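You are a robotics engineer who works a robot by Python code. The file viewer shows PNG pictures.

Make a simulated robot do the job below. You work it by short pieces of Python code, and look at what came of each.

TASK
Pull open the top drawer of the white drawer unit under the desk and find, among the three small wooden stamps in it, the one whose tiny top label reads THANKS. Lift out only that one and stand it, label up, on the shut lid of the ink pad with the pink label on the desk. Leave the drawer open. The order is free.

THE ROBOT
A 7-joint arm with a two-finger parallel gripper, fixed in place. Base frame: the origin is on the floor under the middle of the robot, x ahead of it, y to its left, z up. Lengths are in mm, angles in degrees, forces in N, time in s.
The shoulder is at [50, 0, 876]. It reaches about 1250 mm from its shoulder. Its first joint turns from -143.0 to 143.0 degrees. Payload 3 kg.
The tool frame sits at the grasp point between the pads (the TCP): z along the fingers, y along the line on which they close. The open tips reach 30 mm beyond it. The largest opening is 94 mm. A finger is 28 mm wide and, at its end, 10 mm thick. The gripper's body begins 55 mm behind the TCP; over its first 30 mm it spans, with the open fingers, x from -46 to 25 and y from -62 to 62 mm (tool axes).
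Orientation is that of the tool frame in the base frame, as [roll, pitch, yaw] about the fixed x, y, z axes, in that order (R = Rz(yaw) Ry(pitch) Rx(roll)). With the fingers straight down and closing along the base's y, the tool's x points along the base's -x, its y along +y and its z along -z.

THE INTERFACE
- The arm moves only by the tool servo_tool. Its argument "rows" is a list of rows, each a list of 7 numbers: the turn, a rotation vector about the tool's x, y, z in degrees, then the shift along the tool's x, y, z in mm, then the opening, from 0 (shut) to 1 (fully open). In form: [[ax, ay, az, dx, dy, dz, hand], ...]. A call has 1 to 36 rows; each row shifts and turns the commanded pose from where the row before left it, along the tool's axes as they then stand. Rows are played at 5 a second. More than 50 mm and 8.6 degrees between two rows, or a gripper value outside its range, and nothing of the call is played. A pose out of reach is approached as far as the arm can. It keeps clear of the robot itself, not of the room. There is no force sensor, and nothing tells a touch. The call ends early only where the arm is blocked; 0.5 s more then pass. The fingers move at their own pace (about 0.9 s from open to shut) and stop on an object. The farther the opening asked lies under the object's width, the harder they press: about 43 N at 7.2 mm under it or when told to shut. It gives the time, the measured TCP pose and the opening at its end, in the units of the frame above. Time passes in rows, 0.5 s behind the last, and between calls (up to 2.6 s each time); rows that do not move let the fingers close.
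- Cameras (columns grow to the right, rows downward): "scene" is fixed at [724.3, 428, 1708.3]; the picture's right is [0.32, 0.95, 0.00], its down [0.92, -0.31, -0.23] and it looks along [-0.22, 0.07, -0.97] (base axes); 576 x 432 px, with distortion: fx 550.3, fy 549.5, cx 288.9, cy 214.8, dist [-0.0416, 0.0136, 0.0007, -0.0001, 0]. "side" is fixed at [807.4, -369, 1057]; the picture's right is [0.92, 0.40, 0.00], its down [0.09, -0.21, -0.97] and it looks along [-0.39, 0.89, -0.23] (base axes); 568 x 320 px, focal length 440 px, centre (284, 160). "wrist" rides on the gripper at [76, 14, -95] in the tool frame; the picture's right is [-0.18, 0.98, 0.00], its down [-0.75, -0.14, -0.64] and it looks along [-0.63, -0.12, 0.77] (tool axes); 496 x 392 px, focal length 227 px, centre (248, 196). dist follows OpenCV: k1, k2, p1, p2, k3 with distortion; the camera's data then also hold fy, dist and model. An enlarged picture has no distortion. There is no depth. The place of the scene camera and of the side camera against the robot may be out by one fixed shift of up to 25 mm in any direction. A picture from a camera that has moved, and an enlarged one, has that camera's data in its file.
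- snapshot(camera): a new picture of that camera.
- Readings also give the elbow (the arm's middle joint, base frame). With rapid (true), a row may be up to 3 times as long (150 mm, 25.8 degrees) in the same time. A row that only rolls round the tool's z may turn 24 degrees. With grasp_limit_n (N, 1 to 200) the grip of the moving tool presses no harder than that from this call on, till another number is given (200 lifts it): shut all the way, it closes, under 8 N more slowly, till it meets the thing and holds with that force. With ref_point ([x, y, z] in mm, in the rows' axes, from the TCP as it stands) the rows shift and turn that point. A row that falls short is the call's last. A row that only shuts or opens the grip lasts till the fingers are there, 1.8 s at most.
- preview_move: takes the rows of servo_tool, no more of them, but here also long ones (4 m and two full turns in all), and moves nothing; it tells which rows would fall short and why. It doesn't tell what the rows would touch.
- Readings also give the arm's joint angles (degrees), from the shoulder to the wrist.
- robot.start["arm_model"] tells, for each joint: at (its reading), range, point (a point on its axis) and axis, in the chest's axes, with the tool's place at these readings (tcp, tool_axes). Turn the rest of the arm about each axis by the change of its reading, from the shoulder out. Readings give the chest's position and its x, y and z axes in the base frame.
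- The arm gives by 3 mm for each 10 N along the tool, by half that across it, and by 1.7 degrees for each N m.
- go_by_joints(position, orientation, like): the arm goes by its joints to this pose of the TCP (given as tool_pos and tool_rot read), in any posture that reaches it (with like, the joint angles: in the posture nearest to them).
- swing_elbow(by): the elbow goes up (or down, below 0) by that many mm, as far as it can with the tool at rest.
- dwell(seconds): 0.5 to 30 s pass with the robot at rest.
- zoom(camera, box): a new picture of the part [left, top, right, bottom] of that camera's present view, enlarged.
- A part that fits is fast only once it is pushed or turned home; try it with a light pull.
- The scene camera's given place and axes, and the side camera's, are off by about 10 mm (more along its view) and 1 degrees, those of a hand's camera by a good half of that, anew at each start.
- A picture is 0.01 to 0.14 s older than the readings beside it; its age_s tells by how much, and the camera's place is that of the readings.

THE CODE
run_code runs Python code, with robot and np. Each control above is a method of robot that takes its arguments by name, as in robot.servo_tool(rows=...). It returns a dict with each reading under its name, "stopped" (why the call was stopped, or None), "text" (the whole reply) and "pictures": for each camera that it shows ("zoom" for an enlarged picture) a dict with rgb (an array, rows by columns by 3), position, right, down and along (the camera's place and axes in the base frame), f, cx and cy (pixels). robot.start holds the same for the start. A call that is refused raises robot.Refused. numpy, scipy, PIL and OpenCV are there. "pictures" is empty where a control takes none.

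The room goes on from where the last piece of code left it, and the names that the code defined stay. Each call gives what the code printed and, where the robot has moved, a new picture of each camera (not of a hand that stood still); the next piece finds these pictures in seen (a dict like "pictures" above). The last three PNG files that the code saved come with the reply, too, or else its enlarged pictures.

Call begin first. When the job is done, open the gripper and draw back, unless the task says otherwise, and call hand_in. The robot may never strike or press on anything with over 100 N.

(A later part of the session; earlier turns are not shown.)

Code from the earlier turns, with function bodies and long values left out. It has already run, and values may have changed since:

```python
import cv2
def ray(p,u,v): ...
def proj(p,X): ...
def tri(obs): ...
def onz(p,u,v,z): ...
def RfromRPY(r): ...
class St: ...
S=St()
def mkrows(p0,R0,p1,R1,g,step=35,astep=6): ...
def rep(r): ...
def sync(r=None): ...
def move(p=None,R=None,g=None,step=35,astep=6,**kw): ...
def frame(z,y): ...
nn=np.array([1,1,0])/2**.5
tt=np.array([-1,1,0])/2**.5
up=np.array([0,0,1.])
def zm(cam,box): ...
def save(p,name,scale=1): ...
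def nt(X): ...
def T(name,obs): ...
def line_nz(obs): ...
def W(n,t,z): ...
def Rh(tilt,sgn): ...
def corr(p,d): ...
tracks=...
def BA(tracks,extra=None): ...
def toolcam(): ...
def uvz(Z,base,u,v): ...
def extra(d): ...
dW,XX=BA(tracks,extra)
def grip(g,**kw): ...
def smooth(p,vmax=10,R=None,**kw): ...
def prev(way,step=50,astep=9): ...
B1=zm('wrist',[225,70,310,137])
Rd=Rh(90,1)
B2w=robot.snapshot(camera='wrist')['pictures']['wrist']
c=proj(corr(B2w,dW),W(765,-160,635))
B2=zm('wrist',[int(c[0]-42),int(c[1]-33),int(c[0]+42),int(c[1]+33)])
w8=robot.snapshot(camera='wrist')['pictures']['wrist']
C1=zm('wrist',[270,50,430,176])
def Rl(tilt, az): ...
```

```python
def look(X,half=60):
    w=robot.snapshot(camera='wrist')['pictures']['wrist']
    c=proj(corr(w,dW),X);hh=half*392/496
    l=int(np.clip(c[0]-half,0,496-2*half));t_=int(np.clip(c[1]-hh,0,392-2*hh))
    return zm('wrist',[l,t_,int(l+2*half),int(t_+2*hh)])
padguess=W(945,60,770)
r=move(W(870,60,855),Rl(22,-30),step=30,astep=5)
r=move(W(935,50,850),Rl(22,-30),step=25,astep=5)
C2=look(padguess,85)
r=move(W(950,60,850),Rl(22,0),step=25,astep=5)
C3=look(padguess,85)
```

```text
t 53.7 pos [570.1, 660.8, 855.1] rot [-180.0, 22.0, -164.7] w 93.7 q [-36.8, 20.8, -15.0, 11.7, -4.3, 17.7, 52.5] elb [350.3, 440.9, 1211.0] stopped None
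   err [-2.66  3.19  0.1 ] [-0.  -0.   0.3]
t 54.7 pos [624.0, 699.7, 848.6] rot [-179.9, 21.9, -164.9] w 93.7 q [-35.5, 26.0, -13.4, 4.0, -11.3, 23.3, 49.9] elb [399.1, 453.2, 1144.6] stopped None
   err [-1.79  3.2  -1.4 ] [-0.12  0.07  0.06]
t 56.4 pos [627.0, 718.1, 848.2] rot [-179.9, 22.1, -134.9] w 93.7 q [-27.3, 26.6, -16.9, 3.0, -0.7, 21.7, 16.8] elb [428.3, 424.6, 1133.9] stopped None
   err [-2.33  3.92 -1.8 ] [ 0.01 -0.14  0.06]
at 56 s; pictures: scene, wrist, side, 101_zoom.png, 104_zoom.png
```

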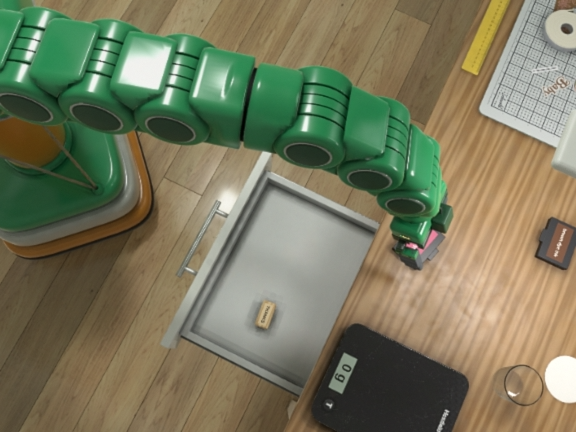

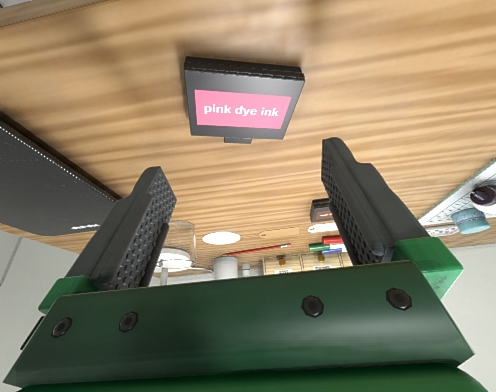

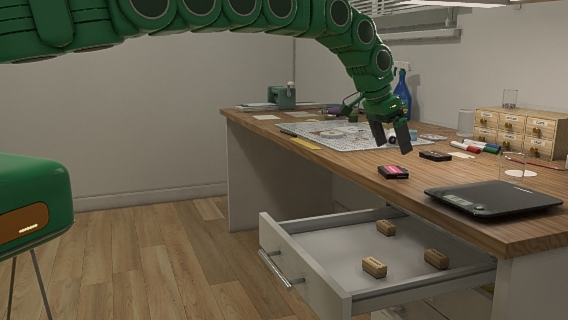

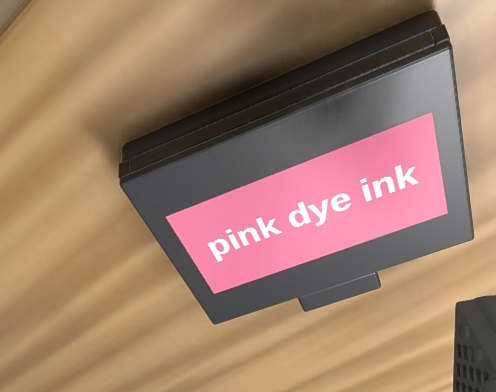

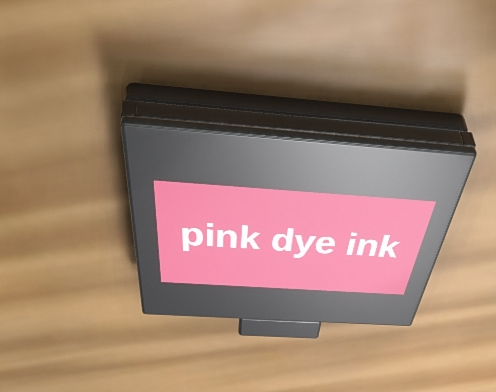

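```python
tracks.update({
'lTL':[(C1,115,351),(C2,166,216),(C3,154,180)],
'lTR':[(C1,202,93),(C2,432,112),(C3,435,202)],
'lBR':[(C1,331,111),(C2,448,213),(C3,405,294)],
'lBL':[(C2,215,294),(C3,161,282)],
'kTL':[(C1,68,361),(C2,121,185),(C3,123,125)],
'kTR':[(C1,152,57),(C2,450,47),(C3,475,155)],
'kBR':[(C1,396,91),(C2,473,239),(C3,411,325)],
'kBL':[(C2,216,324),(C3,143,314)],
'sTL':[(B1,274,103),(B2,287,126)],
'sTR':[(B1,319,327),(B2,324,261)],
'sBR':[(B1,235,349),(B2,264,277)],
'sBL':[(B1,180,130),(B2,222,143)],
})
dW,XX=BA(tracks,extra)
print(extra(dW))
for n in XX:
    if n[0] in 'lks': print(n,nt(XX[n]),[ (proj(corr(p,dW),XX[n])-[u,v]).round(1).tolist() for p,u,v in tracks[n]])
```

```text
delta [ 3.08 -4.95  6.42  0.43  0.41 -0.12] rms 0.6761923214668506
[-0.26  0.12 -0.1   1.11 -3.03  0.62 -2.74  0.09]
lTL [935.98  41.53 769.33] [[0.2, -0.8], [-0.7, 1.5], [0.4, -0.7]]
lTR [955.25 103.13 769.16] [[0.2, -0.6], [-0.9, 1.7], [0.9, -1.3]]
lBR [982.65  94.79 769.97] [[-0.2, -0.6], [-0.2, 1.0], [0.0, -0.5]]
lBL [965.88  31.86 767.52] [[0.2, 0.5], [0.0, -0.5]]
kTL [923.29  39.69 768.39] [[0.2, 0.0], [0.3, 1.4], [0.2, -1.3]]
kTR [944.64 111.9  769.3 ] [[0.8, -0.0], [-0.7, 1.2], [1.5, -2.2]]
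kBR [995.99  96.18 769.31] [[-0.0, -0.2], [-0.2, 0.8], [0.2, -0.7]]
kBL [977.77  22.09 765.35] [[0.3, 0.9], [0.0, -0.8]]
sTL [ 778.36 -135.4   645.17] [[-0.2, -0.0], [0.3, 0.1]]
sTR [ 782.42 -176.5   643.69] [[-0.6, -0.2], [0.9, 0.2]]
sBR [ 766.32 -177.11  645.86] [[-0.2, -0.0], [0.2, 0.0]]
sBL [ 762.14 -136.68  645.92] [[0.2, 0.0], [-0.3, -0.0]]
at 56 s; pictures: none, as the robot has not moved
```

```python
for tilt,az in [(15,73.6),(20,73.6),(25,73.6),(20,62),(25,62)]:
    print(tilt,az,end=' ');prev([(W(870,60,850),Rl(tilt,az)),(W(930,64,845),Rl(tilt,az)),(W(960,64,835),Rl(tilt,az)),(W(960,64,800),Rl(tilt,az))])
```

```text
15 73.6 [9, 11, 12, 13] would fall short: row 11, 12 (row 11: the arm can't take that pose from this posture; short by 5.0 mm and 0.0 degrees; no clear posture reaches the last pose from here; it does with the tool turned by [7.0, -13.0, -4.0] degrees about the base axes)
20 73.6 [9, 11, 12, 13] would fall short: row 12 (row 12: the arm can't take that pose from this posture; short by 29.0 mm and 0.0 degrees; no clear posture reaches the last pose from here; it does with the tool turned by [7.0, -12.0, -5.0] degrees about the base axes)
25 73.6 [9, 11, 12, 13] would fall short: row 12 (row 12: the arm can't take that pose from this posture; short by 23.0 mm and 0.0 degrees; no clear posture reaches the last pose from here; it does with the tool turned by [7.0, -12.0, -6.0] degrees about the base axes)
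20 62 [7, 9, 10, 11] would fall short: row 10, 11 (row 10: the arm can't take that pose from this posture; short by 14.0 mm and 0.0 degrees; no clear posture reaches the last pose from here; it does with the tool turned by [4.0, -13.0, -5.0] degrees about the base axes)
25 62 [7, 9, 10, 11] every row is in reach
at 56 s; pictures: scene, wrist, side
```

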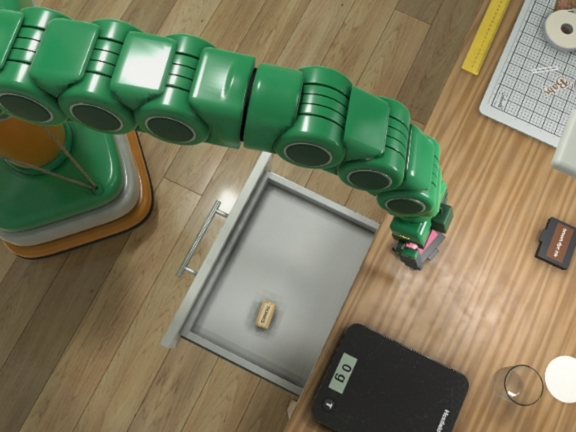

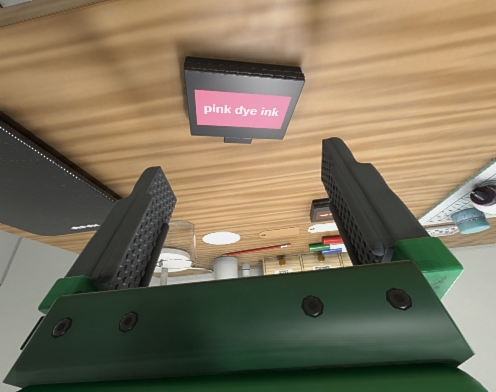

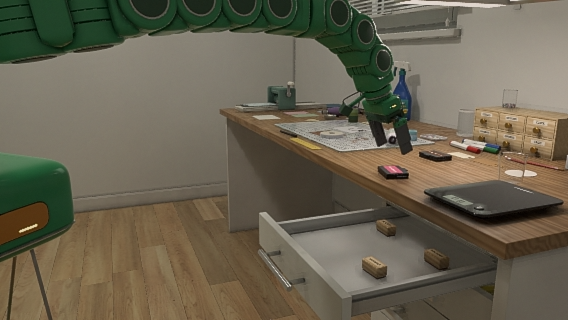

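```python
for tilt,az in [(28,55),(28,50)]:
    print(tilt,az,end=' ');prev([(W(870,60,850),Rl(tilt,az)),(W(930,64,845),Rl(tilt,az)),(W(972,60,835),Rl(tilt,az)),(W(972,60,800),Rl(tilt,az))])
Rs=Rl(28,-84.2)
r=move(W(800,10,850),Rl(25,-45),step=30,astep=5)
r=move(W(770,-110,760),Rs,step=25,astep=5)
sg=W(772,-156,640)
B3=look(sg,45)
```

```text
28 55 [7, 9, 10, 11] every row is in reach
28 50 [6, 8, 9, 10] every row is in reach
t 58.8 pos [556.8, 573.1, 848.7] rot [179.8, 24.7, -179.6] w 93.7 q [-31.7, 17.2, -21.0, 16.5, 2.1, 14.9, 67.5] elb [306.9, 417.9, 1232.5] stopped None
   err [-1.81  0.34 -1.3 ] [0.18 0.3  0.48]
t 61.0 pos [619.7, 467.7, 758.0] rot [-179.8, 27.8, 140.9] w 93.7 q [-20.4, 21.7, -23.6, 13.4, -10.3, 20.4, 108.4] elb [391.9, 395.1, 1150.8] stopped None
   err [-2.55  1.01 -2.  ] [-0.01  0.27  0.01]
at 61 s; pictures: scene, wrist, side, 117_zoom.png
```

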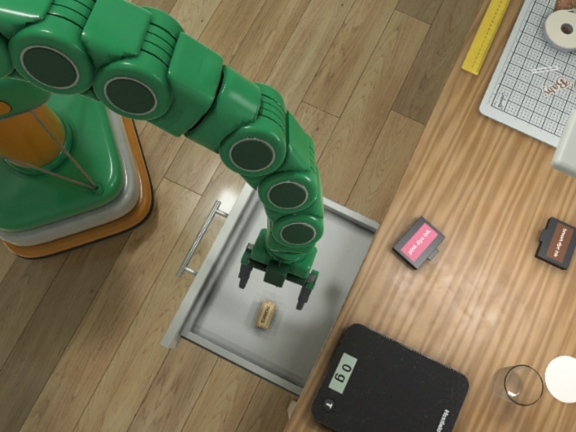

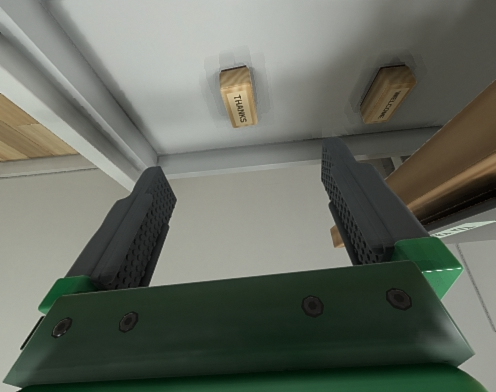

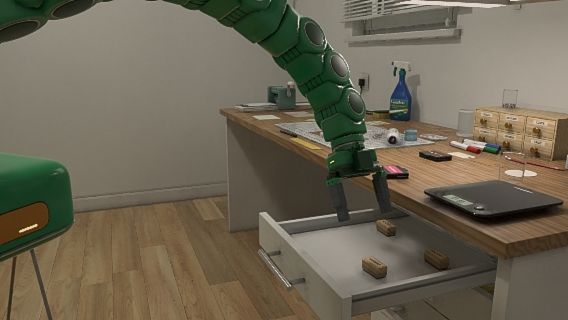

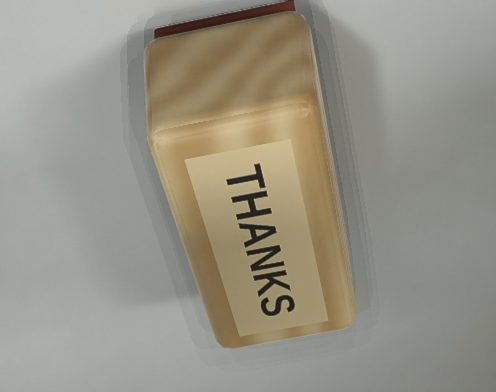

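```python
r=move(W(771,-138,703),Rs,g=0.65,step=15,astep=5)
B4=look(W(772,-152,636),62)
sd=zm('side',[320,200,430,290])
```

```text
t 62.4 pos [641.0, 448.6, 700.5] rot [-179.8, 27.9, 140.9] w 60.6 q [-17.7, 23.9, -23.5, 12.9, -16.4, 19.4, 111.2] elb [421.2, 384.7, 1103.7] stopped None
   err [-1.76  1.   -2.5 ] [-0.07  0.19  0.01]
at 62 s; pictures: scene, wrist, side, 121_zoom.png, 122_zoom.png
```

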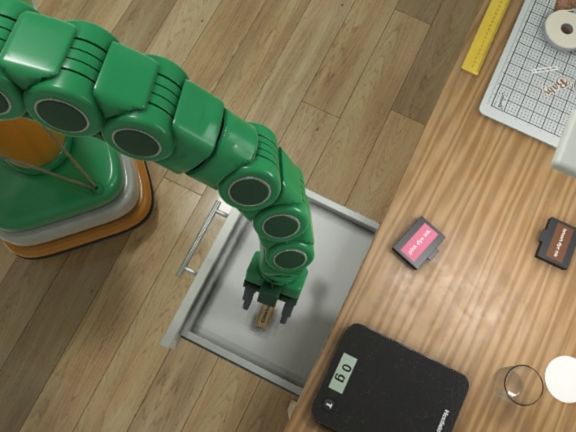

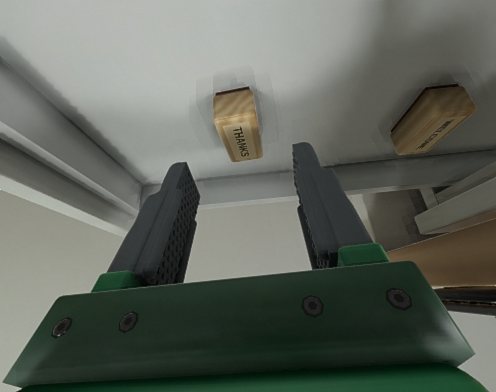

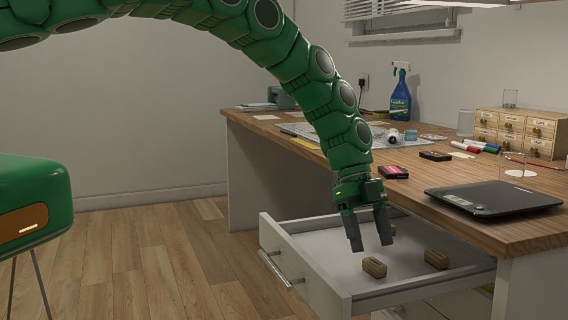

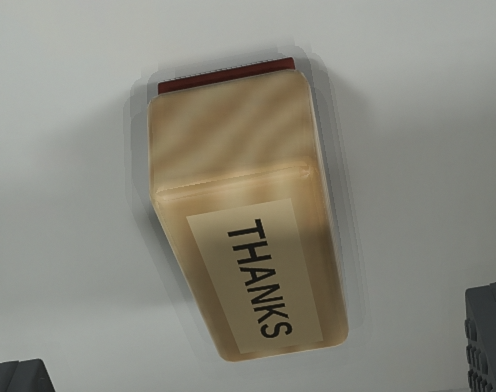

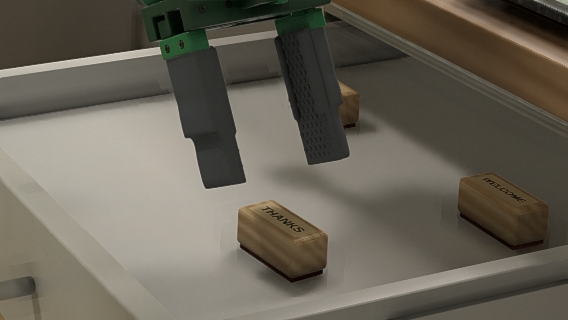

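```python
tracks['sTL']+=[(B3,291,139),(B4,291,198)]
tracks['sTR']+=[(B3,328,321),(B4,323,340)]
tracks['sBR']+=[(B3,240,336),(B4,240,353)]
tracks['sBL']+=[(B3,185,159),(B4,186,217)]
tracks['srR']=[(B2,290,67),(B3,294,0),(B4,293,57)]
tracks['srL']=[(B2,208,88),(B3,154,29),(B4,158,83)]
dW,XX=BA(tracks,extra)
print(extra(dW))
for n in XX:
    if n[0] in 'lks': print(n,nt(XX[n]),[ (proj(corr(p,dW),XX[n])-[u,v]).round(1).tolist() for p,u,v in tracks[n]])
lab=np.array([XX[n] for n in ('sTL','sTR','sBR','sBL')]);sc_=lab.mean(0);ax=(lab[1]+lab[2]-lab[0]-lab[3])/2
print('centre',nt(sc_),'az',np.degrees(np.arctan2(ax@tt,ax@nn)))
for n in ('srR','srL'):
    print(n,[nt(onz(corr(p,dW),u,v,615)) for p,u,v in tracks[n]])
```

```text
delta [ 3.04 -5.3   5.89  0.35  0.46 -0.2 ] rms 0.7107057919502302
[-0.03  0.36  0.    1.2  -3.35  1.27 -3.11  0.49]
lTL [936.32  41.2  768.39] [[0.0, -0.9], [-0.5, 1.4], [0.3, -0.6]]
lTR [955.61 103.3  768.23] [[0.0, -0.7], [-0.7, 1.9], [0.7, -1.2]]
lBR [983.2   94.95 769.1 ] [[-0.3, -0.6], [-0.1, 1.1], [-0.1, -0.4]]
lBL [966.23  31.62 766.87] [[0.2, 0.5], [0.0, -0.5]]
kTL [923.52  39.34 767.47] [[-0.0, -0.1], [0.4, 1.4], [0.0, -1.1]]
kTR [944.91 112.11 768.36] [[0.6, -0.1], [-0.6, 1.4], [1.2, -2.0]]
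kBR [996.63  96.37 768.45] [[-0.1, -0.2], [-0.0, 0.9], [0.1, -0.7]]
kBL [978.2   21.82 764.72] [[0.3, 0.9], [0.0, -0.8]]
sTL [ 778.53 -133.03  652.5 ] [[2.7, -1.9], [0.4, 6.0], [-2.8, 1.5], [0.1, -1.1]]
sTR [ 782.47 -172.22  652.59] [[2.2, -2.0], [0.5, 5.7], [-2.2, 0.6], [-0.1, -0.6]]
sBR [ 766.81 -173.74  652.62] [[1.9, -1.7], [0.2, 3.7], [-2.8, 1.0], [0.3, -0.7]]
sBL [ 762.79 -134.39  652.79] [[3.0, -2.0], [0.3, 5.2], [-3.1, 2.1], [0.1, -1.2]]
srR [ 781.06 -126.89  631.71] [[0.4, -0.2], [-2.6, 0.5], [1.1, -0.2]]
srL [ 760.28 -128.78  632.  ] [[-0.1, 0.1], [-0.7, -0.3], [0.4, 0.1]]
centre [ 772.65 -153.34  652.62] az -84.20474339657898
srR [array([ 780.59, -135.08,  615.  ]), array([ 782.  , -139.59,  615.  ]), array([ 781.58, -141.77,  615.  ])]
srL [array([ 758.79, -137.17,  615.  ]), array([ 758.82, -142.  ,  615.  ]), array([ 757.8 , -144.18,  615.  ])]
at 62 s; pictures: none, as the robot has not moved
```

```python
print(sd['f'])
sdc=dict(sd);o,d=ray(sd,284,218);L=(sc_-o)@d;sdc['position']=sd['position']+(sc_-(o+d*L));print('side shift',sdc['position']-sd['position'])
hx=ax/np.linalg.norm(ax);hx[2]=0;hy=np.cross(up,hx)
for zf in (626,628,630,632):
    P=sc_+hx*23-hy*11;P[2]=zf;print(zf,proj(sdc,P))
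def goto(p,R=None,vmax=6):
    # aim so that the measured TCP lands at p
    off=np.array(S.last['tool_pos'])-S.p
    return smooth(np.array(p)-off,R=R,vmax=vmax)
tgt=sc_-hx*8.2;tgt[2]=667.5
print(nt(tgt))
r=goto(tgt+up*10)
B5=look(W(772,-152,640),75)
sd2=zm('side',[335,225,425,285])
```

```text
1563.0
side shift [-0.03 -2.25 -4.54]
626 [292.64 283.82]
628 [292.82 280.5 ]
630 [293.   277.17]
632 [293.18 273.84]
[ 771.82 -145.19  667.5 ]
t 64.2 pos [648.1, 444.4, 677.6] rot [-179.7, 27.8, 140.9] w 60.6 q [-16.7, 24.9, -23.3, 12.5, -19.4, 19.3, 112.4] elb [432.5, 377.8, 1084.1] stopped None
   nt [ 772.51 -144.04  677.6 ] err nt [ 0.15  3.1  -2.4 ] [-0.08  0.32 -0.04]
at 64 s; pictures: scene, wrist, side, 126_zoom.png, 127_zoom.png
```

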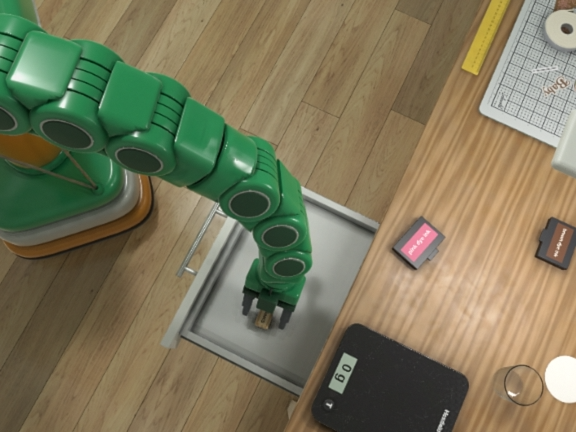

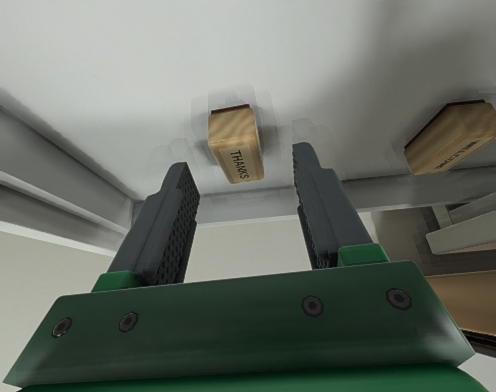

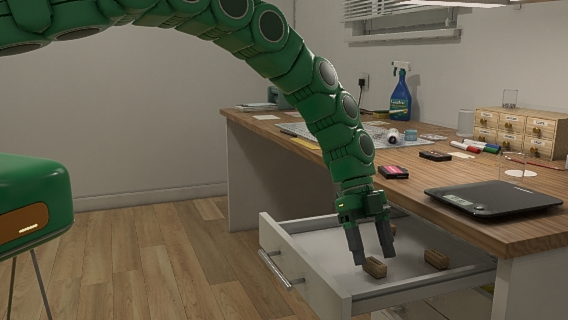

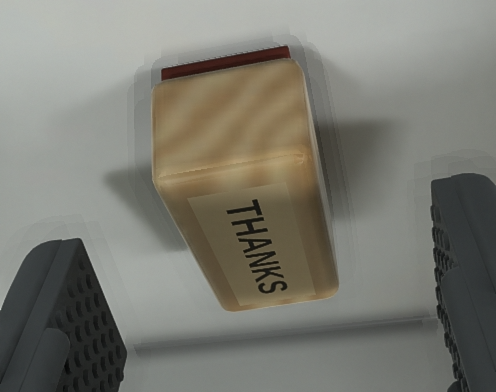

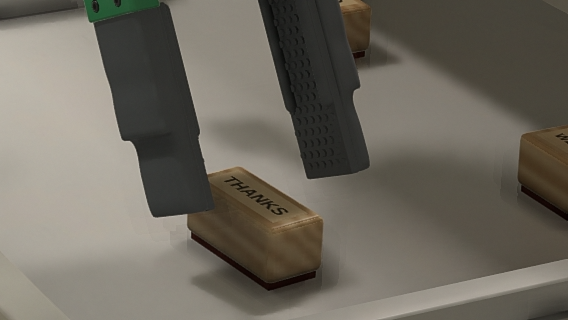

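```python
tgt[2]=665.0
r=goto(tgt,vmax=4)
B6=look(W(772,-152,640),85)
sd3=zm('side',[335,225,425,285])
pc=corr(B6,dW)
print([proj(pc,XX[n]).round(0) for n in ('sTL','sTR','sBR','sBL')])
```

```text
t 65.5 pos [648.9, 442.7, 665.2] rot [-179.8, 27.7, 140.8] w 60.6 q [-16.4, 25.5, -23.3, 12.4, -20.8, 19.2, 113.4] elb [437.0, 374.1, 1074.3] stopped None
   nt [ 771.88 -145.81  665.2 ] err nt [ 0.21  2.48 -2.2 ] [ 0.05  0.34 -0.09]
[array([283., 203.]), array([309., 290.]), array([239., 299.]), array([190., 218.])]
at 66 s; pictures: scene, wrist, side, 131_zoom.png, 132_zoom.png
```

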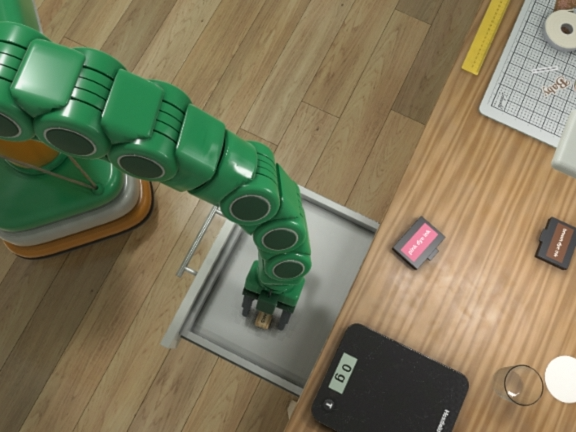

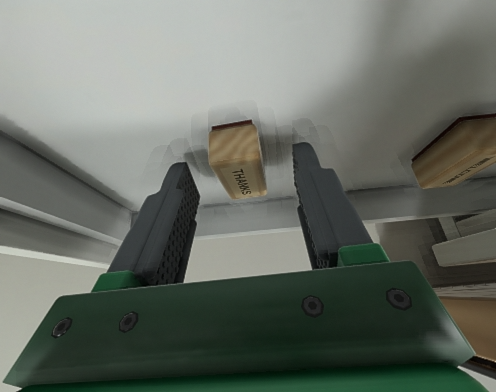

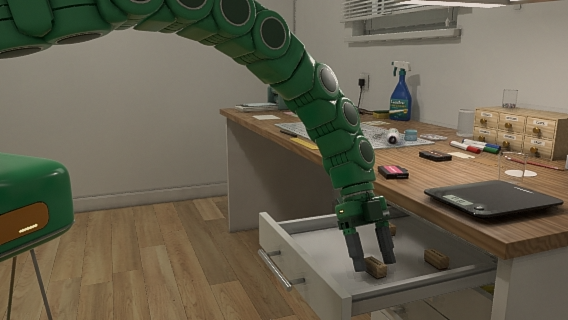

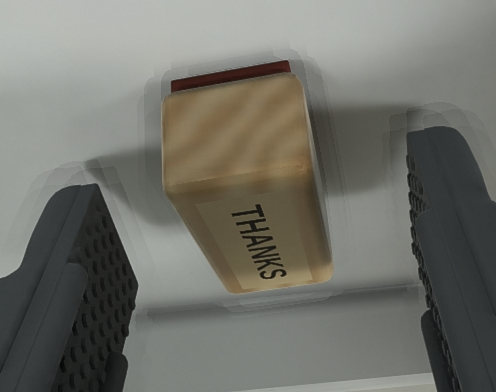

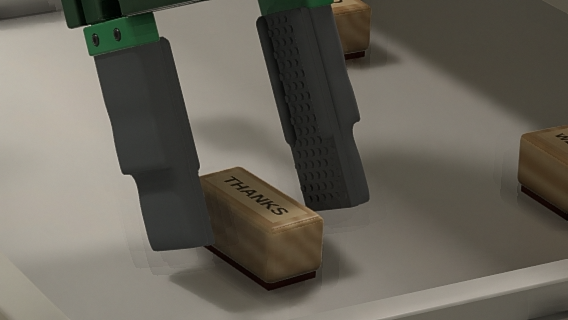

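```python
tracks['sTL']+=[(B5,286,182),(B6,286,187)]
tracks['sTR']+=[(B5,315,292),(B6,313,278)]
tracks['sBR']+=[(B5,247,303),(B6,243,289)]
tracks['sBL']+=[(B5,187,198),(B6,194,203)]
tracks['srR']+=[(B5,288,46),(B6,289,60)]
tracks['srL']+=[(B5,161,69),(B6,170,82)]
dW2,XX2=BA(tracks,extra)
print(extra(dW2))
for n in XX2:
    if n[0] in 's': print(n,nt(XX2[n]),[ (proj(corr(p,dW2),XX2[n])-[u,v]).round(1).tolist() for p,u,v in tracks[n]])
for b in (B1,B2,B3,B4,B5,B6): print(nt(b['position']),b['f'],b['cx'],b['cy'],b['along'])
Rt_=RfromRPY(S.last['tool_rot']);pt_=np.array(S.last['tool_pos'])
c3=dict(sd3);c3['position']=sdc['position']
for y in (-40.3,-30.3,30.3,40.3):
    print(y,[proj(c3,pt_+Rt_@np.array([x,y,30])).round(0) for x in (14,-14)])
print('wrist tips',[[proj(corr(B6,dW),pt_+Rt_@np.array([x,y,30])).round(0) for x in (14,-14)] for y in (-30.3,30.3)])
```

```text
delta [ 2.36 -4.48  4.56  0.47  0.58 -0.13] rms 1.03596842819432
[ 1.37 -0.1   1.07  0.55 -3.55  0.88 -3.27 -0.23]
sTL [ 778.55 -133.78  650.13] [[1.5, 1.6], [-0.2, 4.7], [-2.3, -4.1], [1.3, -10.4], [1.3, 0.0], [-1.7, 3.8]]
sTR [ 782.69 -173.71  649.93] [[1.6, 0.7], [0.5, 4.8], [-1.5, -4.8], [0.9, -9.4], [1.3, 1.0], [-2.9, 1.2]]
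sBR [ 767.09 -175.18  650.22] [[3.2, 0.8], [1.2, 3.0], [-0.1, -3.7], [3.5, -8.7], [-4.4, 1.8], [-0.6, 0.7]]
sBL [ 762.48 -135.2   650.31] [[1.6, 1.6], [-0.8, 4.0], [-3.0, -3.8], [1.5, -10.9], [1.5, 0.3], [-1.7, 2.3]]
srR [ 781.31 -132.3   623.59] [[1.9, 6.0], [-2.0, -0.7], [1.5, -8.1], [1.5, 0.4], [-2.9, 1.0]]
srL [ 759.14 -134.11  624.16] [[-1.4, 6.7], [-2.1, -1.1], [1.2, -7.6], [2.1, 1.1], [-1.2, 0.5]]
[762.83 -70.99 894.  ] 1324.4 134.2 735.8 [ 0.36 -0.53 -0.77]
[784.53  20.58 942.9 ] 1340.1 212.6 402.7 [ 0.36 -0.53 -0.76]
[772.51   5.3  807.5 ] 1250.8 303.1 722.3 [ 0.63 -0.67 -0.38]
[772.8  -23.26 751.1 ] 907.8 288.0 496.0 [ 0.63 -0.67 -0.38]
[774.64 -31.47 726.9 ] 750.5 284.4 351.4 [ 0.63 -0.67 -0.38]
[774.99 -33.09 714.4 ] 662.2 277.2 283.5 [ 0.63 -0.67 -0.38]
-40.3 [array([157., 260.]), array([200., 257.])]
-30.3 [array([179., 254.]), array([223., 251.])]
30.3 [array([308., 220.]), array([353., 216.])]
40.3 [array([328., 214.]), array([374., 210.])]
wrist tips [[array([ 98., 177.]), array([141., 281.])], [array([398., 128.]), array([406., 243.])]]
at 66 s; pictures: none, as the robot has not moved
```

```python
r=smooth(S.p+W(0.7,-1,-3),vmax=3)
grip(0.0,grasp_limit_n=22)
r=robot.dwell(seconds=0.5);S.last=r;rep(r)
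G=dict(p=np.array(r['tool_pos']),R=RfromRPY(r['tool_rot']),pc=S.p.copy(),Rc=S.R.copy())
B7=zm('wrist',[155,95,325,229]);sd4=zm('side',[335,225,425,285])
r=smooth(S.p+up*20,vmax=5)
B8=zm('wrist',[155,95,325,229]);sd5=zm('side',[335,225,425,285])
save(B7,'a.png');save(B8,'b.png');save(sd5,'c.png')
```

```text
t 66.3 pos [650.4, 442.1, 663.5] rot [-179.8, 27.9, 140.9] w 60.6 q [-16.4, 25.6, -23.3, 12.3, -21.1, 19.2, 113.4] elb [434.1, 377.3, 1073.7] stopped None
   nt [ 772.51 -147.29  663.5 ] err nt [ 0.15  2.   -0.9 ] [-0.07  0.19  0.01]
t 68.3 pos [649.9, 442.9, 663.7] rot [-179.7, 27.8, 140.9] w 25.0 q [-16.4, 25.6, -23.3, 12.3, -21.1, 19.2, 113.5] elb [434.1, 377.3, 1073.7] stopped None
t 68.8 pos [649.9, 443.0, 663.7] rot [-179.7, 27.8, 140.9] w 25.1 q [-16.4, 25.6, -23.3, 12.3, -21.1, 19.2, 113.5] elb [434.1, 377.3, 1073.7] stopped None
t 70.3 pos [651.1, 443.2, 683.8] rot [-179.8, 27.8, 140.9] w 25.1 q [-16.8, 24.7, -23.2, 12.6, -18.9, 19.2, 111.9] elb [432.1, 375.2, 1087.9] stopped None
   nt [ 773.79 -147.01  683.8 ] err nt [ 1.42  2.28 -0.6 ] [-0.01  0.27  0.01]
at 70 s; pictures: scene, wrist, side, a.png, b.png, c.png
```

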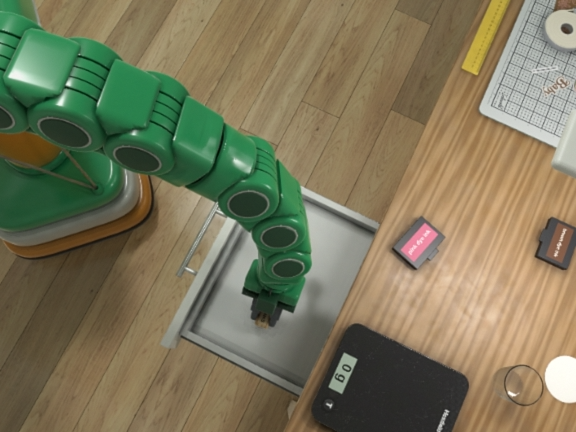

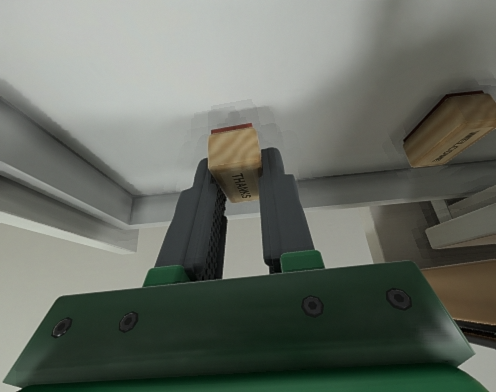

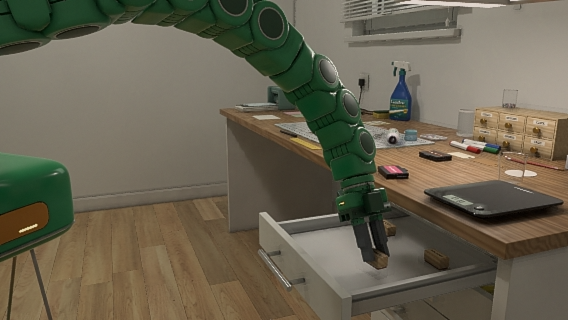

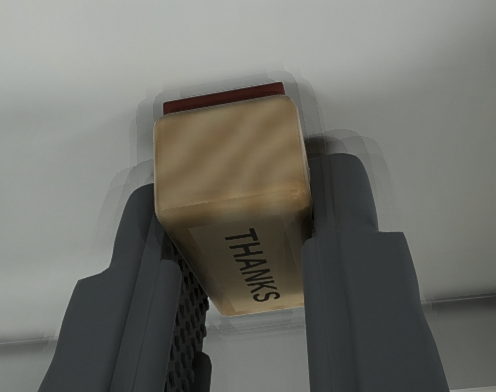

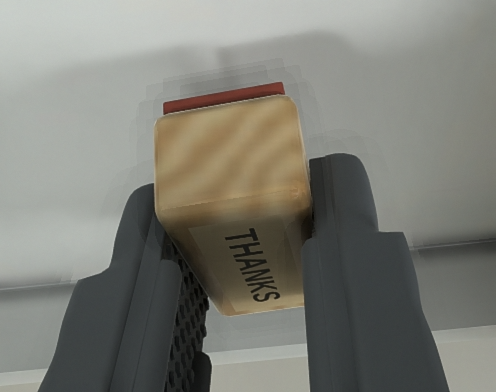

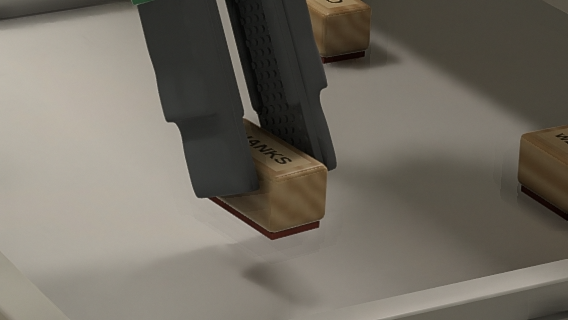

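```python
Rp=Rl(28,55)
way=[(W(770,-135,850),Rs),(W(790,-40,865),Rl(28,-15)),(W(830,30,860),Rp),(W(915,55,845),Rp),(W(955,59,832),Rp),(W(955,59,805),Rp)]
pv=prev(way)
if 'every row' in pv['text']:
    r=smooth(way[0][0],vmax=25)
    for p_,R_ in way[1:4]:
        if r['stopped']: break
        r=move(p_,R_,step=20,astep=5)
    B9=zm('wrist',[155,95,325,229])
```

```text
[4, 12, 20, 22, 23, 24] every row is in reach
t 72.7 pos [640.3, 451.7, 848.3] rot [-179.7, 27.8, 140.9] w 25.1 q [-21.4, 18.8, -21.3, 13.9, -6.1, 21.5, 100.1] elb [385.1, 377.6, 1214.3] stopped None
   nt [ 772.16 -133.36  848.3 ] err nt [ 2.16  1.64 -1.7 ] [-0.08  0.32 -0.04]
t 76.6 pos [586.3, 532.0, 863.4] rot [179.7, 28.0, -150.1] w 25.1 q [-43.2, 15.0, -4.9, 22.8, -9.6, 5.7, 30.3] elb [356.6, 356.3, 1279.6] stopped None
   err [-0.6   1.67 -1.6 ] [0.23 0.13 0.04]
t 79.9 pos [565.0, 609.1, 860.6] rot [179.7, 28.0, -79.9] w 25.1 q [-78.0, 18.9, 27.5, 11.3, 0.3, 19.1, -74.4] elb [413.7, 333.7, 1204.3] stopped None
   err [-0.69  0.99  0.6 ] [-0.05  0.26  0.24]
t 81.4 pos [606.4, 686.9, 844.5] rot [179.8, 28.1, -80.0] w 25.1 q [-75.4, 26.7, 21.8, 3.0, 19.9, 25.2, -71.8] elb [422.8, 413.2, 1126.9] stopped None
   err [-1.71  1.01 -0.5 ] [0.07 0.19 0.09]
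at 81 s; pictures: scene, wrist, side, 148_zoom.png
```

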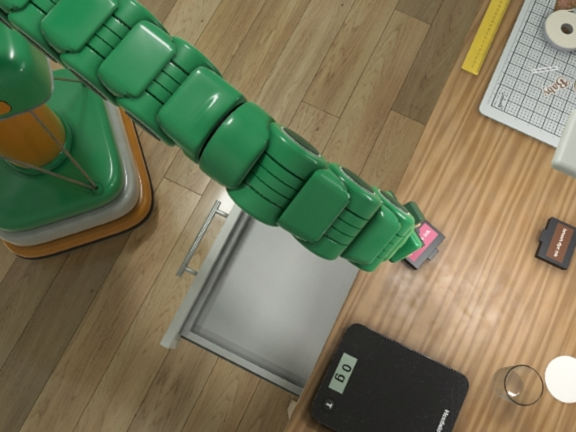

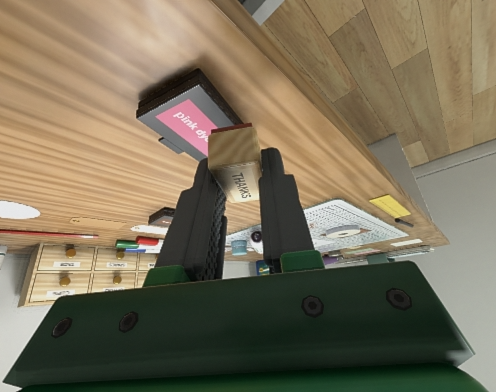

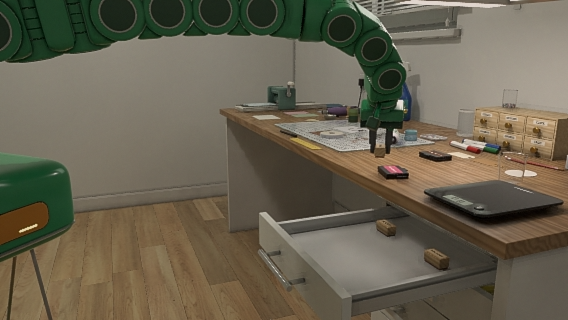

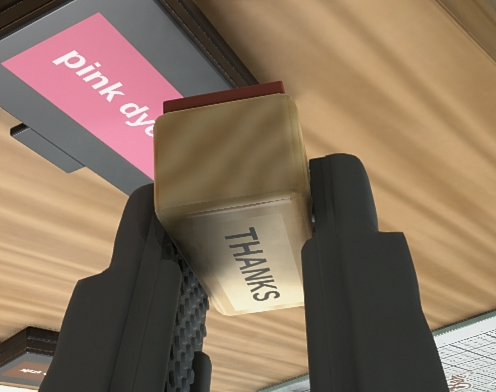

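```python
C4=zm('wrist',[120,55,280,181])
print([proj(corr(C4,dW2),XX2[n]).round(0) for n in ('lTL','lBL','kTL','kBL')])
lid=np.mean([XX2[n] for n in ('kTL','kTR','kBR','kBL')],0);print(nt(lid))
r=goto(W(955,61,828),vmax=8)
C5=zm('wrist',[150,60,330,202]);sd6=zm('side',[360,140,430,190])
save(C4,'a.png');save(C5,'b.png');save(sd6,'c.png')
```

```text
[array([217., 144.]), array([107., 194.]), array([245.,  97.]), array([ 42., 195.])]
[961.43  67.03 766.35]
t 83.7 pos [632.9, 718.7, 828.2] rot [179.8, 28.1, -80.0] w 25.1 q [-65.7, 31.1, 15.3, -2.3, 27.1, 28.2, -64.4] elb [450.4, 428.0, 1061.5] stopped None
   nt [955.73  60.67 828.2 ] err nt [ 0.23  1.59 -0.3 ] [0.07 0.19 0.09]
at 84 s; pictures: scene, wrist, side, a.png, b.png, c.png
```

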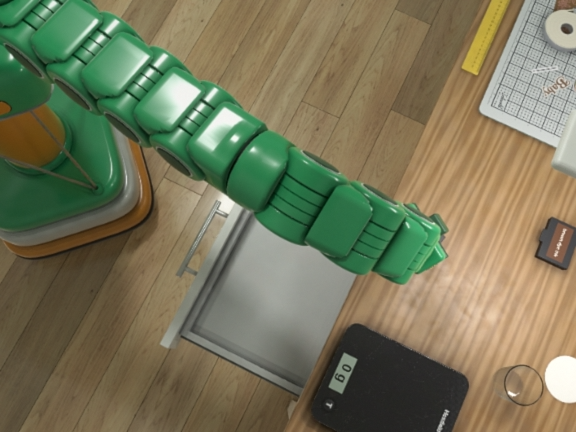

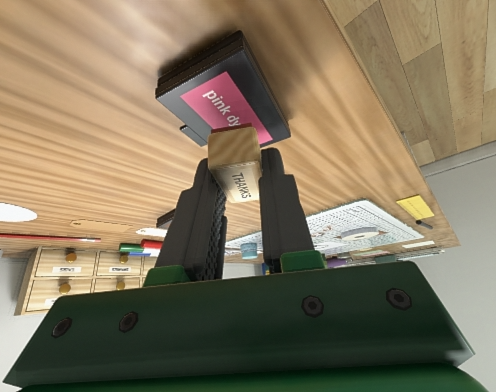

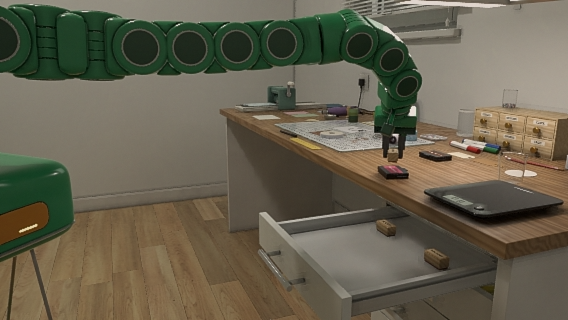

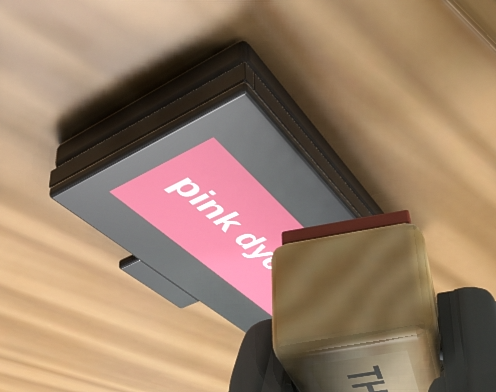

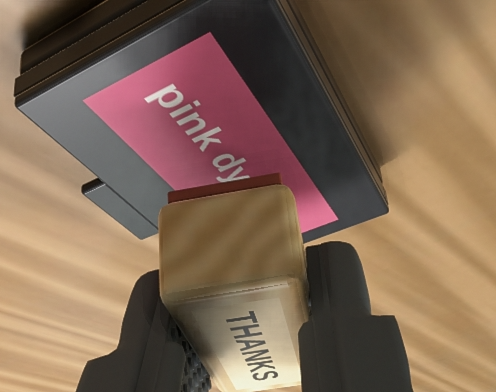

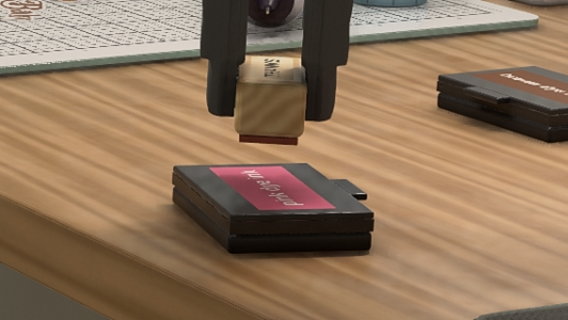

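```python
tracks['lTL']+=[(C4,215,137),(C5,210,32)]
tracks['lBL']+=[(C4,109,191),(C5,83,100)]
tracks['lTR']+=[(C5,338,220)]
tracks['kTL']+=[(C4,247,90)]
tracks['kBL']+=[(C4,52,196),(C5,17,107)]
tracks['kTR']+=[(C5,388,209)]
dW3,XX3=BA(tracks,extra)
for n in XX3:
    if n[0] in 'lks': print(n,nt(XX3[n]),[ (proj(corr(p,dW3),XX3[n])-[u,v]).round(1).tolist() for p,u,v in tracks[n]])
lid=np.mean([XX3[n] for n in ('lTL','lTR','lBR','lBL')],0);print('lid',nt(lid))
Rn=RfromRPY(S.last['tool_rot']);pn=np.array(S.last['tool_pos'])
def carried(X): return pn+Rn@(G['R'].T@(X-G['p']))
print('label now',[nt(carried(XX3[n])) for n in ('sTL','sTR','sBR','sBL')])
print('centre',nt(carried(np.mean([XX3[n] for n in ('sTL','sTR','sBR','sBL')],0))))
print('rubber',[nt(carried(XX3[n])) for n in ('srR','srL')])
# side view: gap
c6=dict(sd6);o,d=ray(sd6,272,188);c6['position']=sd6['position']+(lid-(o+d*((lid-o)@d)))
print('shift',c6['position']-sd6['position'])
print([proj(c6,XX3[n]).round(0) for n in ('kTL','kTR','kBR','kBL')])
print([proj(c6,carried(XX3[n])).round(0) for n in ('srR','srL')], 'px/mm',proj(c6,lid)-proj(c6,lid+up))
```

```text
delta [ 1.83 -4.36  3.71  0.49  0.67 -0.22] rms 1.0373424578999826
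lTL [937.01  39.53 766.04] [[0.3, -0.9], [-0.1, 1.6], [-0.1, -1.1], [0.3, 1.7], [-0.2, -0.8]]
lTR [956.45 103.47 766.38] [[-0.1, -0.7], [-0.5, 2.6], [0.7, -1.2], [-0.0, -0.2]]
lBR [984.87  94.96 767.09] [[-0.5, -0.9], [-0.0, 1.5], [-0.2, -0.5]]
lBL [966.32  30.6  765.9 ] [[-0.5, 0.4], [0.5, -1.5], [1.4, 1.8], [-1.7, -0.4]]
kTL [923.57  37.75 765.12] [[-0.8, -0.2], [0.5, 0.6], [-0.1, -3.2], [-1.7, 1.5]]
kTR [945.78 112.4  765.37] [[0.7, -1.0], [-1.3, 0.6], [-0.2, -3.8], [-0.1, 2.0]]
kBR [998.66  96.47 766.42] [[-0.3, -0.6], [-0.0, 1.3], [-0.1, -0.6]]
kBL [976.67  21.86 765.63] [[-1.0, 0.9], [1.6, -1.9], [0.8, 2.5], [-1.2, -0.7]]
sTL [ 778.24 -133.31  650.28] [[0.8, 1.7], [-1.5, 4.3], [-2.1, -3.4], [1.6, -10.1], [1.5, -0.0], [-1.5, 3.6]]
sTR [ 782.49 -173.32  650.1 ] [[1.0, 0.8], [-0.7, 4.5], [-1.2, -4.1], [1.3, -9.1], [1.6, 1.0], [-2.6, 1.1]]
sBR [ 766.85 -174.78  650.43] [[2.6, 0.8], [-0.0, 2.7], [0.1, -3.0], [3.8, -8.4], [-4.1, 1.8], [-0.4, 0.6]]
sBL [ 762.13 -134.73  650.51] [[0.9, 1.5], [-2.2, 3.5], [-2.8, -3.2], [1.8, -10.6], [1.8, 0.3], [-1.4, 2.1]]
srR [ 780.97 -131.7   623.78] [[0.5, 5.3], [-1.9, -0.3], [1.8, -7.9], [1.8, 0.4], [-2.8, 0.9]]
srL [ 758.78 -133.37  624.54] [[-2.9, 5.7], [-2.1, -0.9], [1.3, -7.5], [2.2, 1.1], [-1.1, 0.5]]
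lid [961.16  67.14 766.35]
label now [array([943.09,  54.48, 814.77]), array([965.94,  87.59, 814.8 ]), array([978.75,  78.51, 815.01]), array([956.23,  45.06, 814.87])]
centre [961.    66.41 814.86]
rubber [array([939.88,  55.26, 788.28]), array([957.8 ,  42.08, 788.87])]
shift [-1.48 -2.27 -7.92]
[array([235., 218.]), array([175., 167.]), array([307., 162.]), array([376., 214.])]
[array([247., 145.]), array([307., 147.])] px/mm [-0.15  2.45]
at 84 s; pictures: none, as the robot has not moved
```

```python
r=smooth(S.p+W(1.2,0,-18),vmax=4)
C6=zm('wrist',[160,75,330,209]);sd7=zm('side',[370,148,420,184])
```

```text
t 85.4 pos [633.5, 719.7, 809.9] rot [179.9, 28.1, -80.0] w 25.1 q [-65.5, 31.8, 15.2, -2.7, 28.2, 28.0, -64.5] elb [450.6, 430.4, 1050.0] stopped None
   nt [956.86  60.95 809.9 ] err nt [ 0.16  1.87 -0.6 ] [0.08 0.1  0.05]
at 85 s; pictures: scene, wrist, side, 156_zoom.png, 157_zoom.png
```

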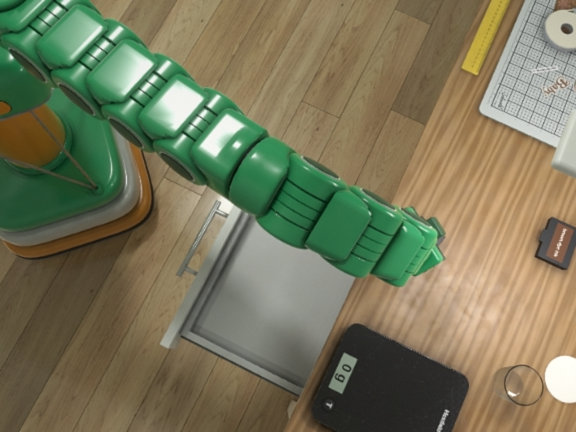

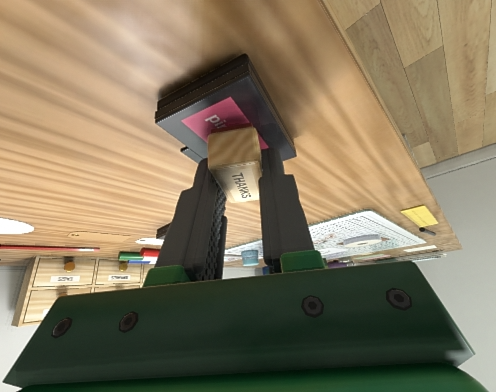

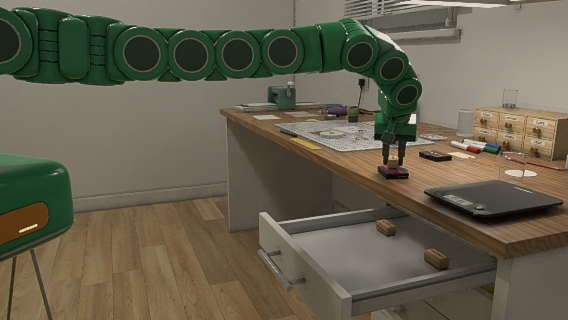

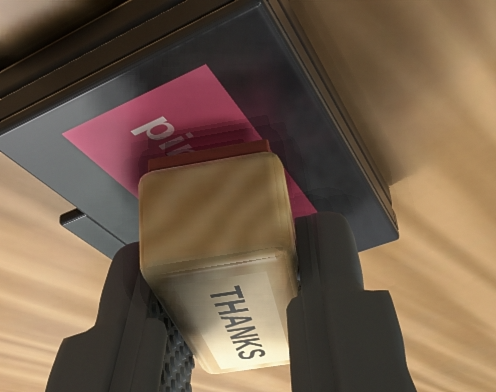

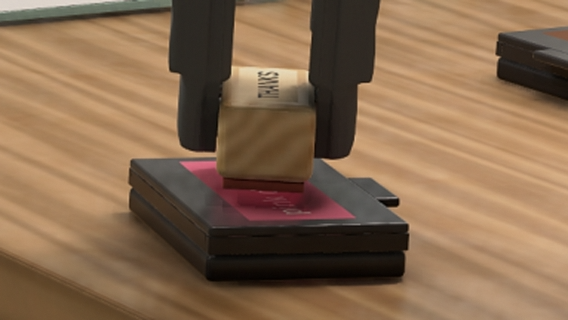

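```python
def gray(p): return cv2.cvtColor(np.asarray(p['rgb']).astype(np.uint8),cv2.COLOR_RGB2GRAY).astype(np.float32)
def shift(a,b,box,m=40):
    l,t,r_,b_=box;T_=gray(a)[t:b_,l:r_];l0=max(0,l-m);t0=max(0,t-m);I=gray(b)[t0:b_+m,l0:r_+m]
    R_=cv2.matchTemplate(I,T_,cv2.TM_CCOEFF_NORMED);y,x=np.unravel_index(R_.argmax(),R_.shape)
    def sub(v): return 0.5*(v[0]-v[2])/(v[0]-2*v[1]+v[2]) if len(v)==3 else 0
    return np.array([x+l0-l+sub(R_[y,max(x-1,0):x+2]),y+t0-t+sub(R_[max(y-1,0):y+2,x])])
ppm=2.45*sd7['f']/sd6['f'];print(ppm)
log=[]
for i in range(4):
    r=smooth(S.p-up*1.5,vmax=3)
    q=zm('side',[370,148,420,184]);log.append(q)
    print('   cmd',1.5*(i+1),'stamp moved mm',shift(sd7,q,(205,60,330,175))/ppm,'pad',shift(sd7,q,(200,225,420,290))/ppm)
C7=zm('wrist',[160,75,330,209])
save(log[1],'a.png');save(log[3],'b.png');save(C7,'c.png')
```

```text
3.4027777777777777
t 86.1 pos [633.5, 719.8, 807.7] rot [179.8, 28.1, -80.0] w 25.1 q [-65.5, 31.8, 15.2, -2.7, 28.2, 28.0, -64.5] elb [450.8, 431.6, 1046.3] stopped None
   nt [956.93  61.02 807.7 ] err nt [ 0.23  1.95 -1.3 ] [0.07 0.19 0.09]
   cmd 1.5 stamp moved mm [-0.13  1.65] pad [0.   0.03]
t 86.9 pos [632.8, 719.5, 806.2] rot [179.8, 28.1, -80.0] w 25.1 q [-65.4, 31.9, 15.1, -2.7, 28.3, 27.9, -64.6] elb [450.8, 431.6, 1046.3] stopped None
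   nt [956.22  61.31 806.2 ] err nt [-0.48  2.23 -1.3 ] [0.07 0.19 0.09]
   cmd 3.0 stamp moved mm [-0.21  3.14] pad [0.   0.03]
t 87.8 pos [634.5, 721.0, 806.4] rot [179.9, 28.1, -80.0] w 25.1 q [-65.4, 31.9, 15.1, -2.7, 28.3, 27.9, -64.6] elb [451.3, 432.8, 1045.5] stopped None
   nt [958.48  61.16 806.4 ] err nt [1.78 2.09 0.4 ] [0.08 0.1  0.05]
   cmd 4.5 stamp moved mm [-0.01  4.07] pad [-0.    0.03]
t 89.2 pos [633.7, 719.3, 805.0] rot [179.9, 28.0, -80.0] w 25.1 q [-65.7, 31.9, 15.3, -2.6, 28.2, 27.8, -64.9] elb [451.3, 432.8, 1045.5] stopped None
   nt [956.72  60.53 805.  ] err nt [0.02 1.45 0.5 ] [-0.02  0.09  0.05]
   cmd 6.0 stamp moved mm [-0.38  5.27] pad [-0.33  0.25]
at 89 s; pictures: scene, wrist, side, a.png, b.png, c.png
```

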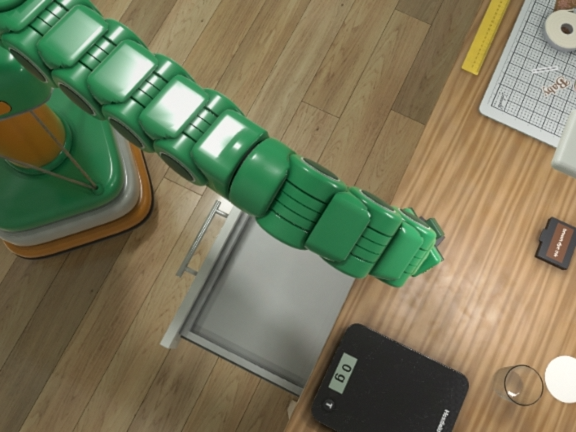

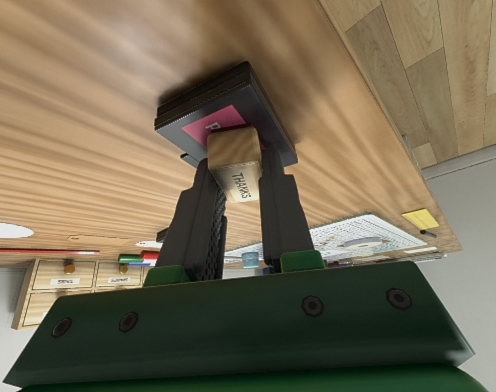

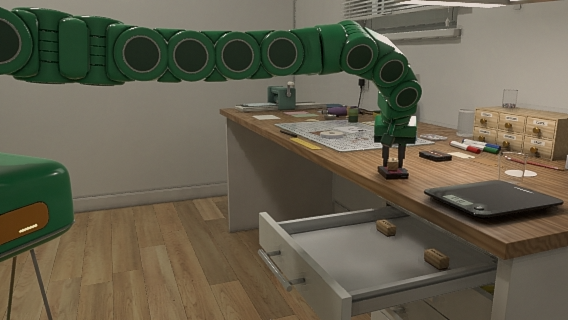

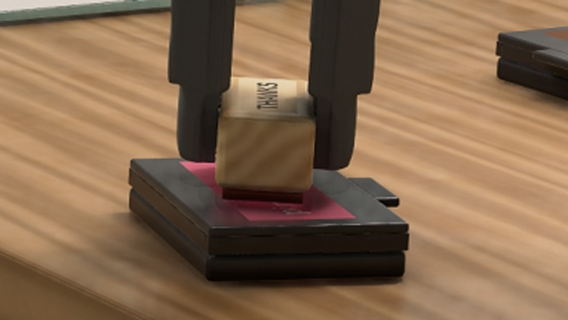

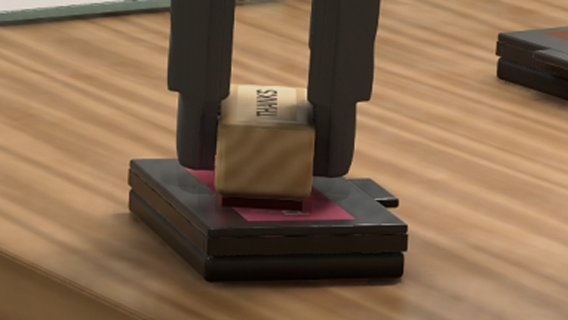

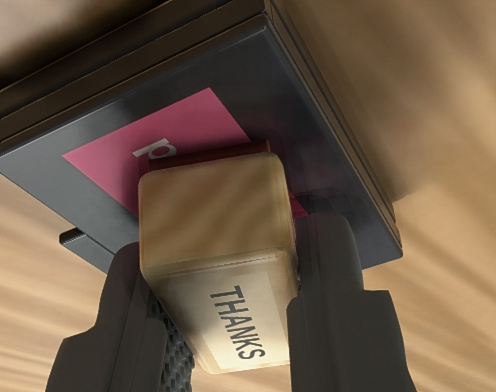

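```python
r=robot.servo_tool(rows=[[0,0,0,0,0,0,0.30],[0,0,0,0,0,0,0.40],[0,0,0,0,0,0,0.55]]);S.g=0.55;S.last=r;rep(r)
q1=zm('side',[370,148,420,184])
p1=S.p-S.R[:,2]*55
pv=prev([(p1,S.R),(W(850,10,890),S.R)])
if 'every row' in pv['text'] and r['grip_width']>45:
    r=smooth(p1,vmax=8)
q2=zm('side',[370,148,420,184]);C8=zm('wrist',[160,30,330,164])
```

```text
t 90.2 pos [634.3, 719.9, 803.3] rot [179.7, 27.9, -80.0] w 51.8 q [-65.5, 31.9, 15.2, -2.6, 28.2, 27.9, -64.7] elb [450.0, 431.7, 1047.6] stopped None
[2, 5] every row is in reach
t 92.6 pos [638.5, 695.6, 851.2] rot [179.7, 27.9, -79.9] w 51.8 q [-69.5, 29.9, 18.7, -1.7, 25.7, 28.7, -67.3] elb [443.7, 418.6, 1089.7] stopped None
   nt [943.35  40.38 851.2 ] err nt [ 1.46  2.45 -1.86] [-0.14  0.24  0.24]
at 93 s; pictures: scene, wrist, side, 170_zoom.png, 173_zoom.png, 174_zoom.png
```

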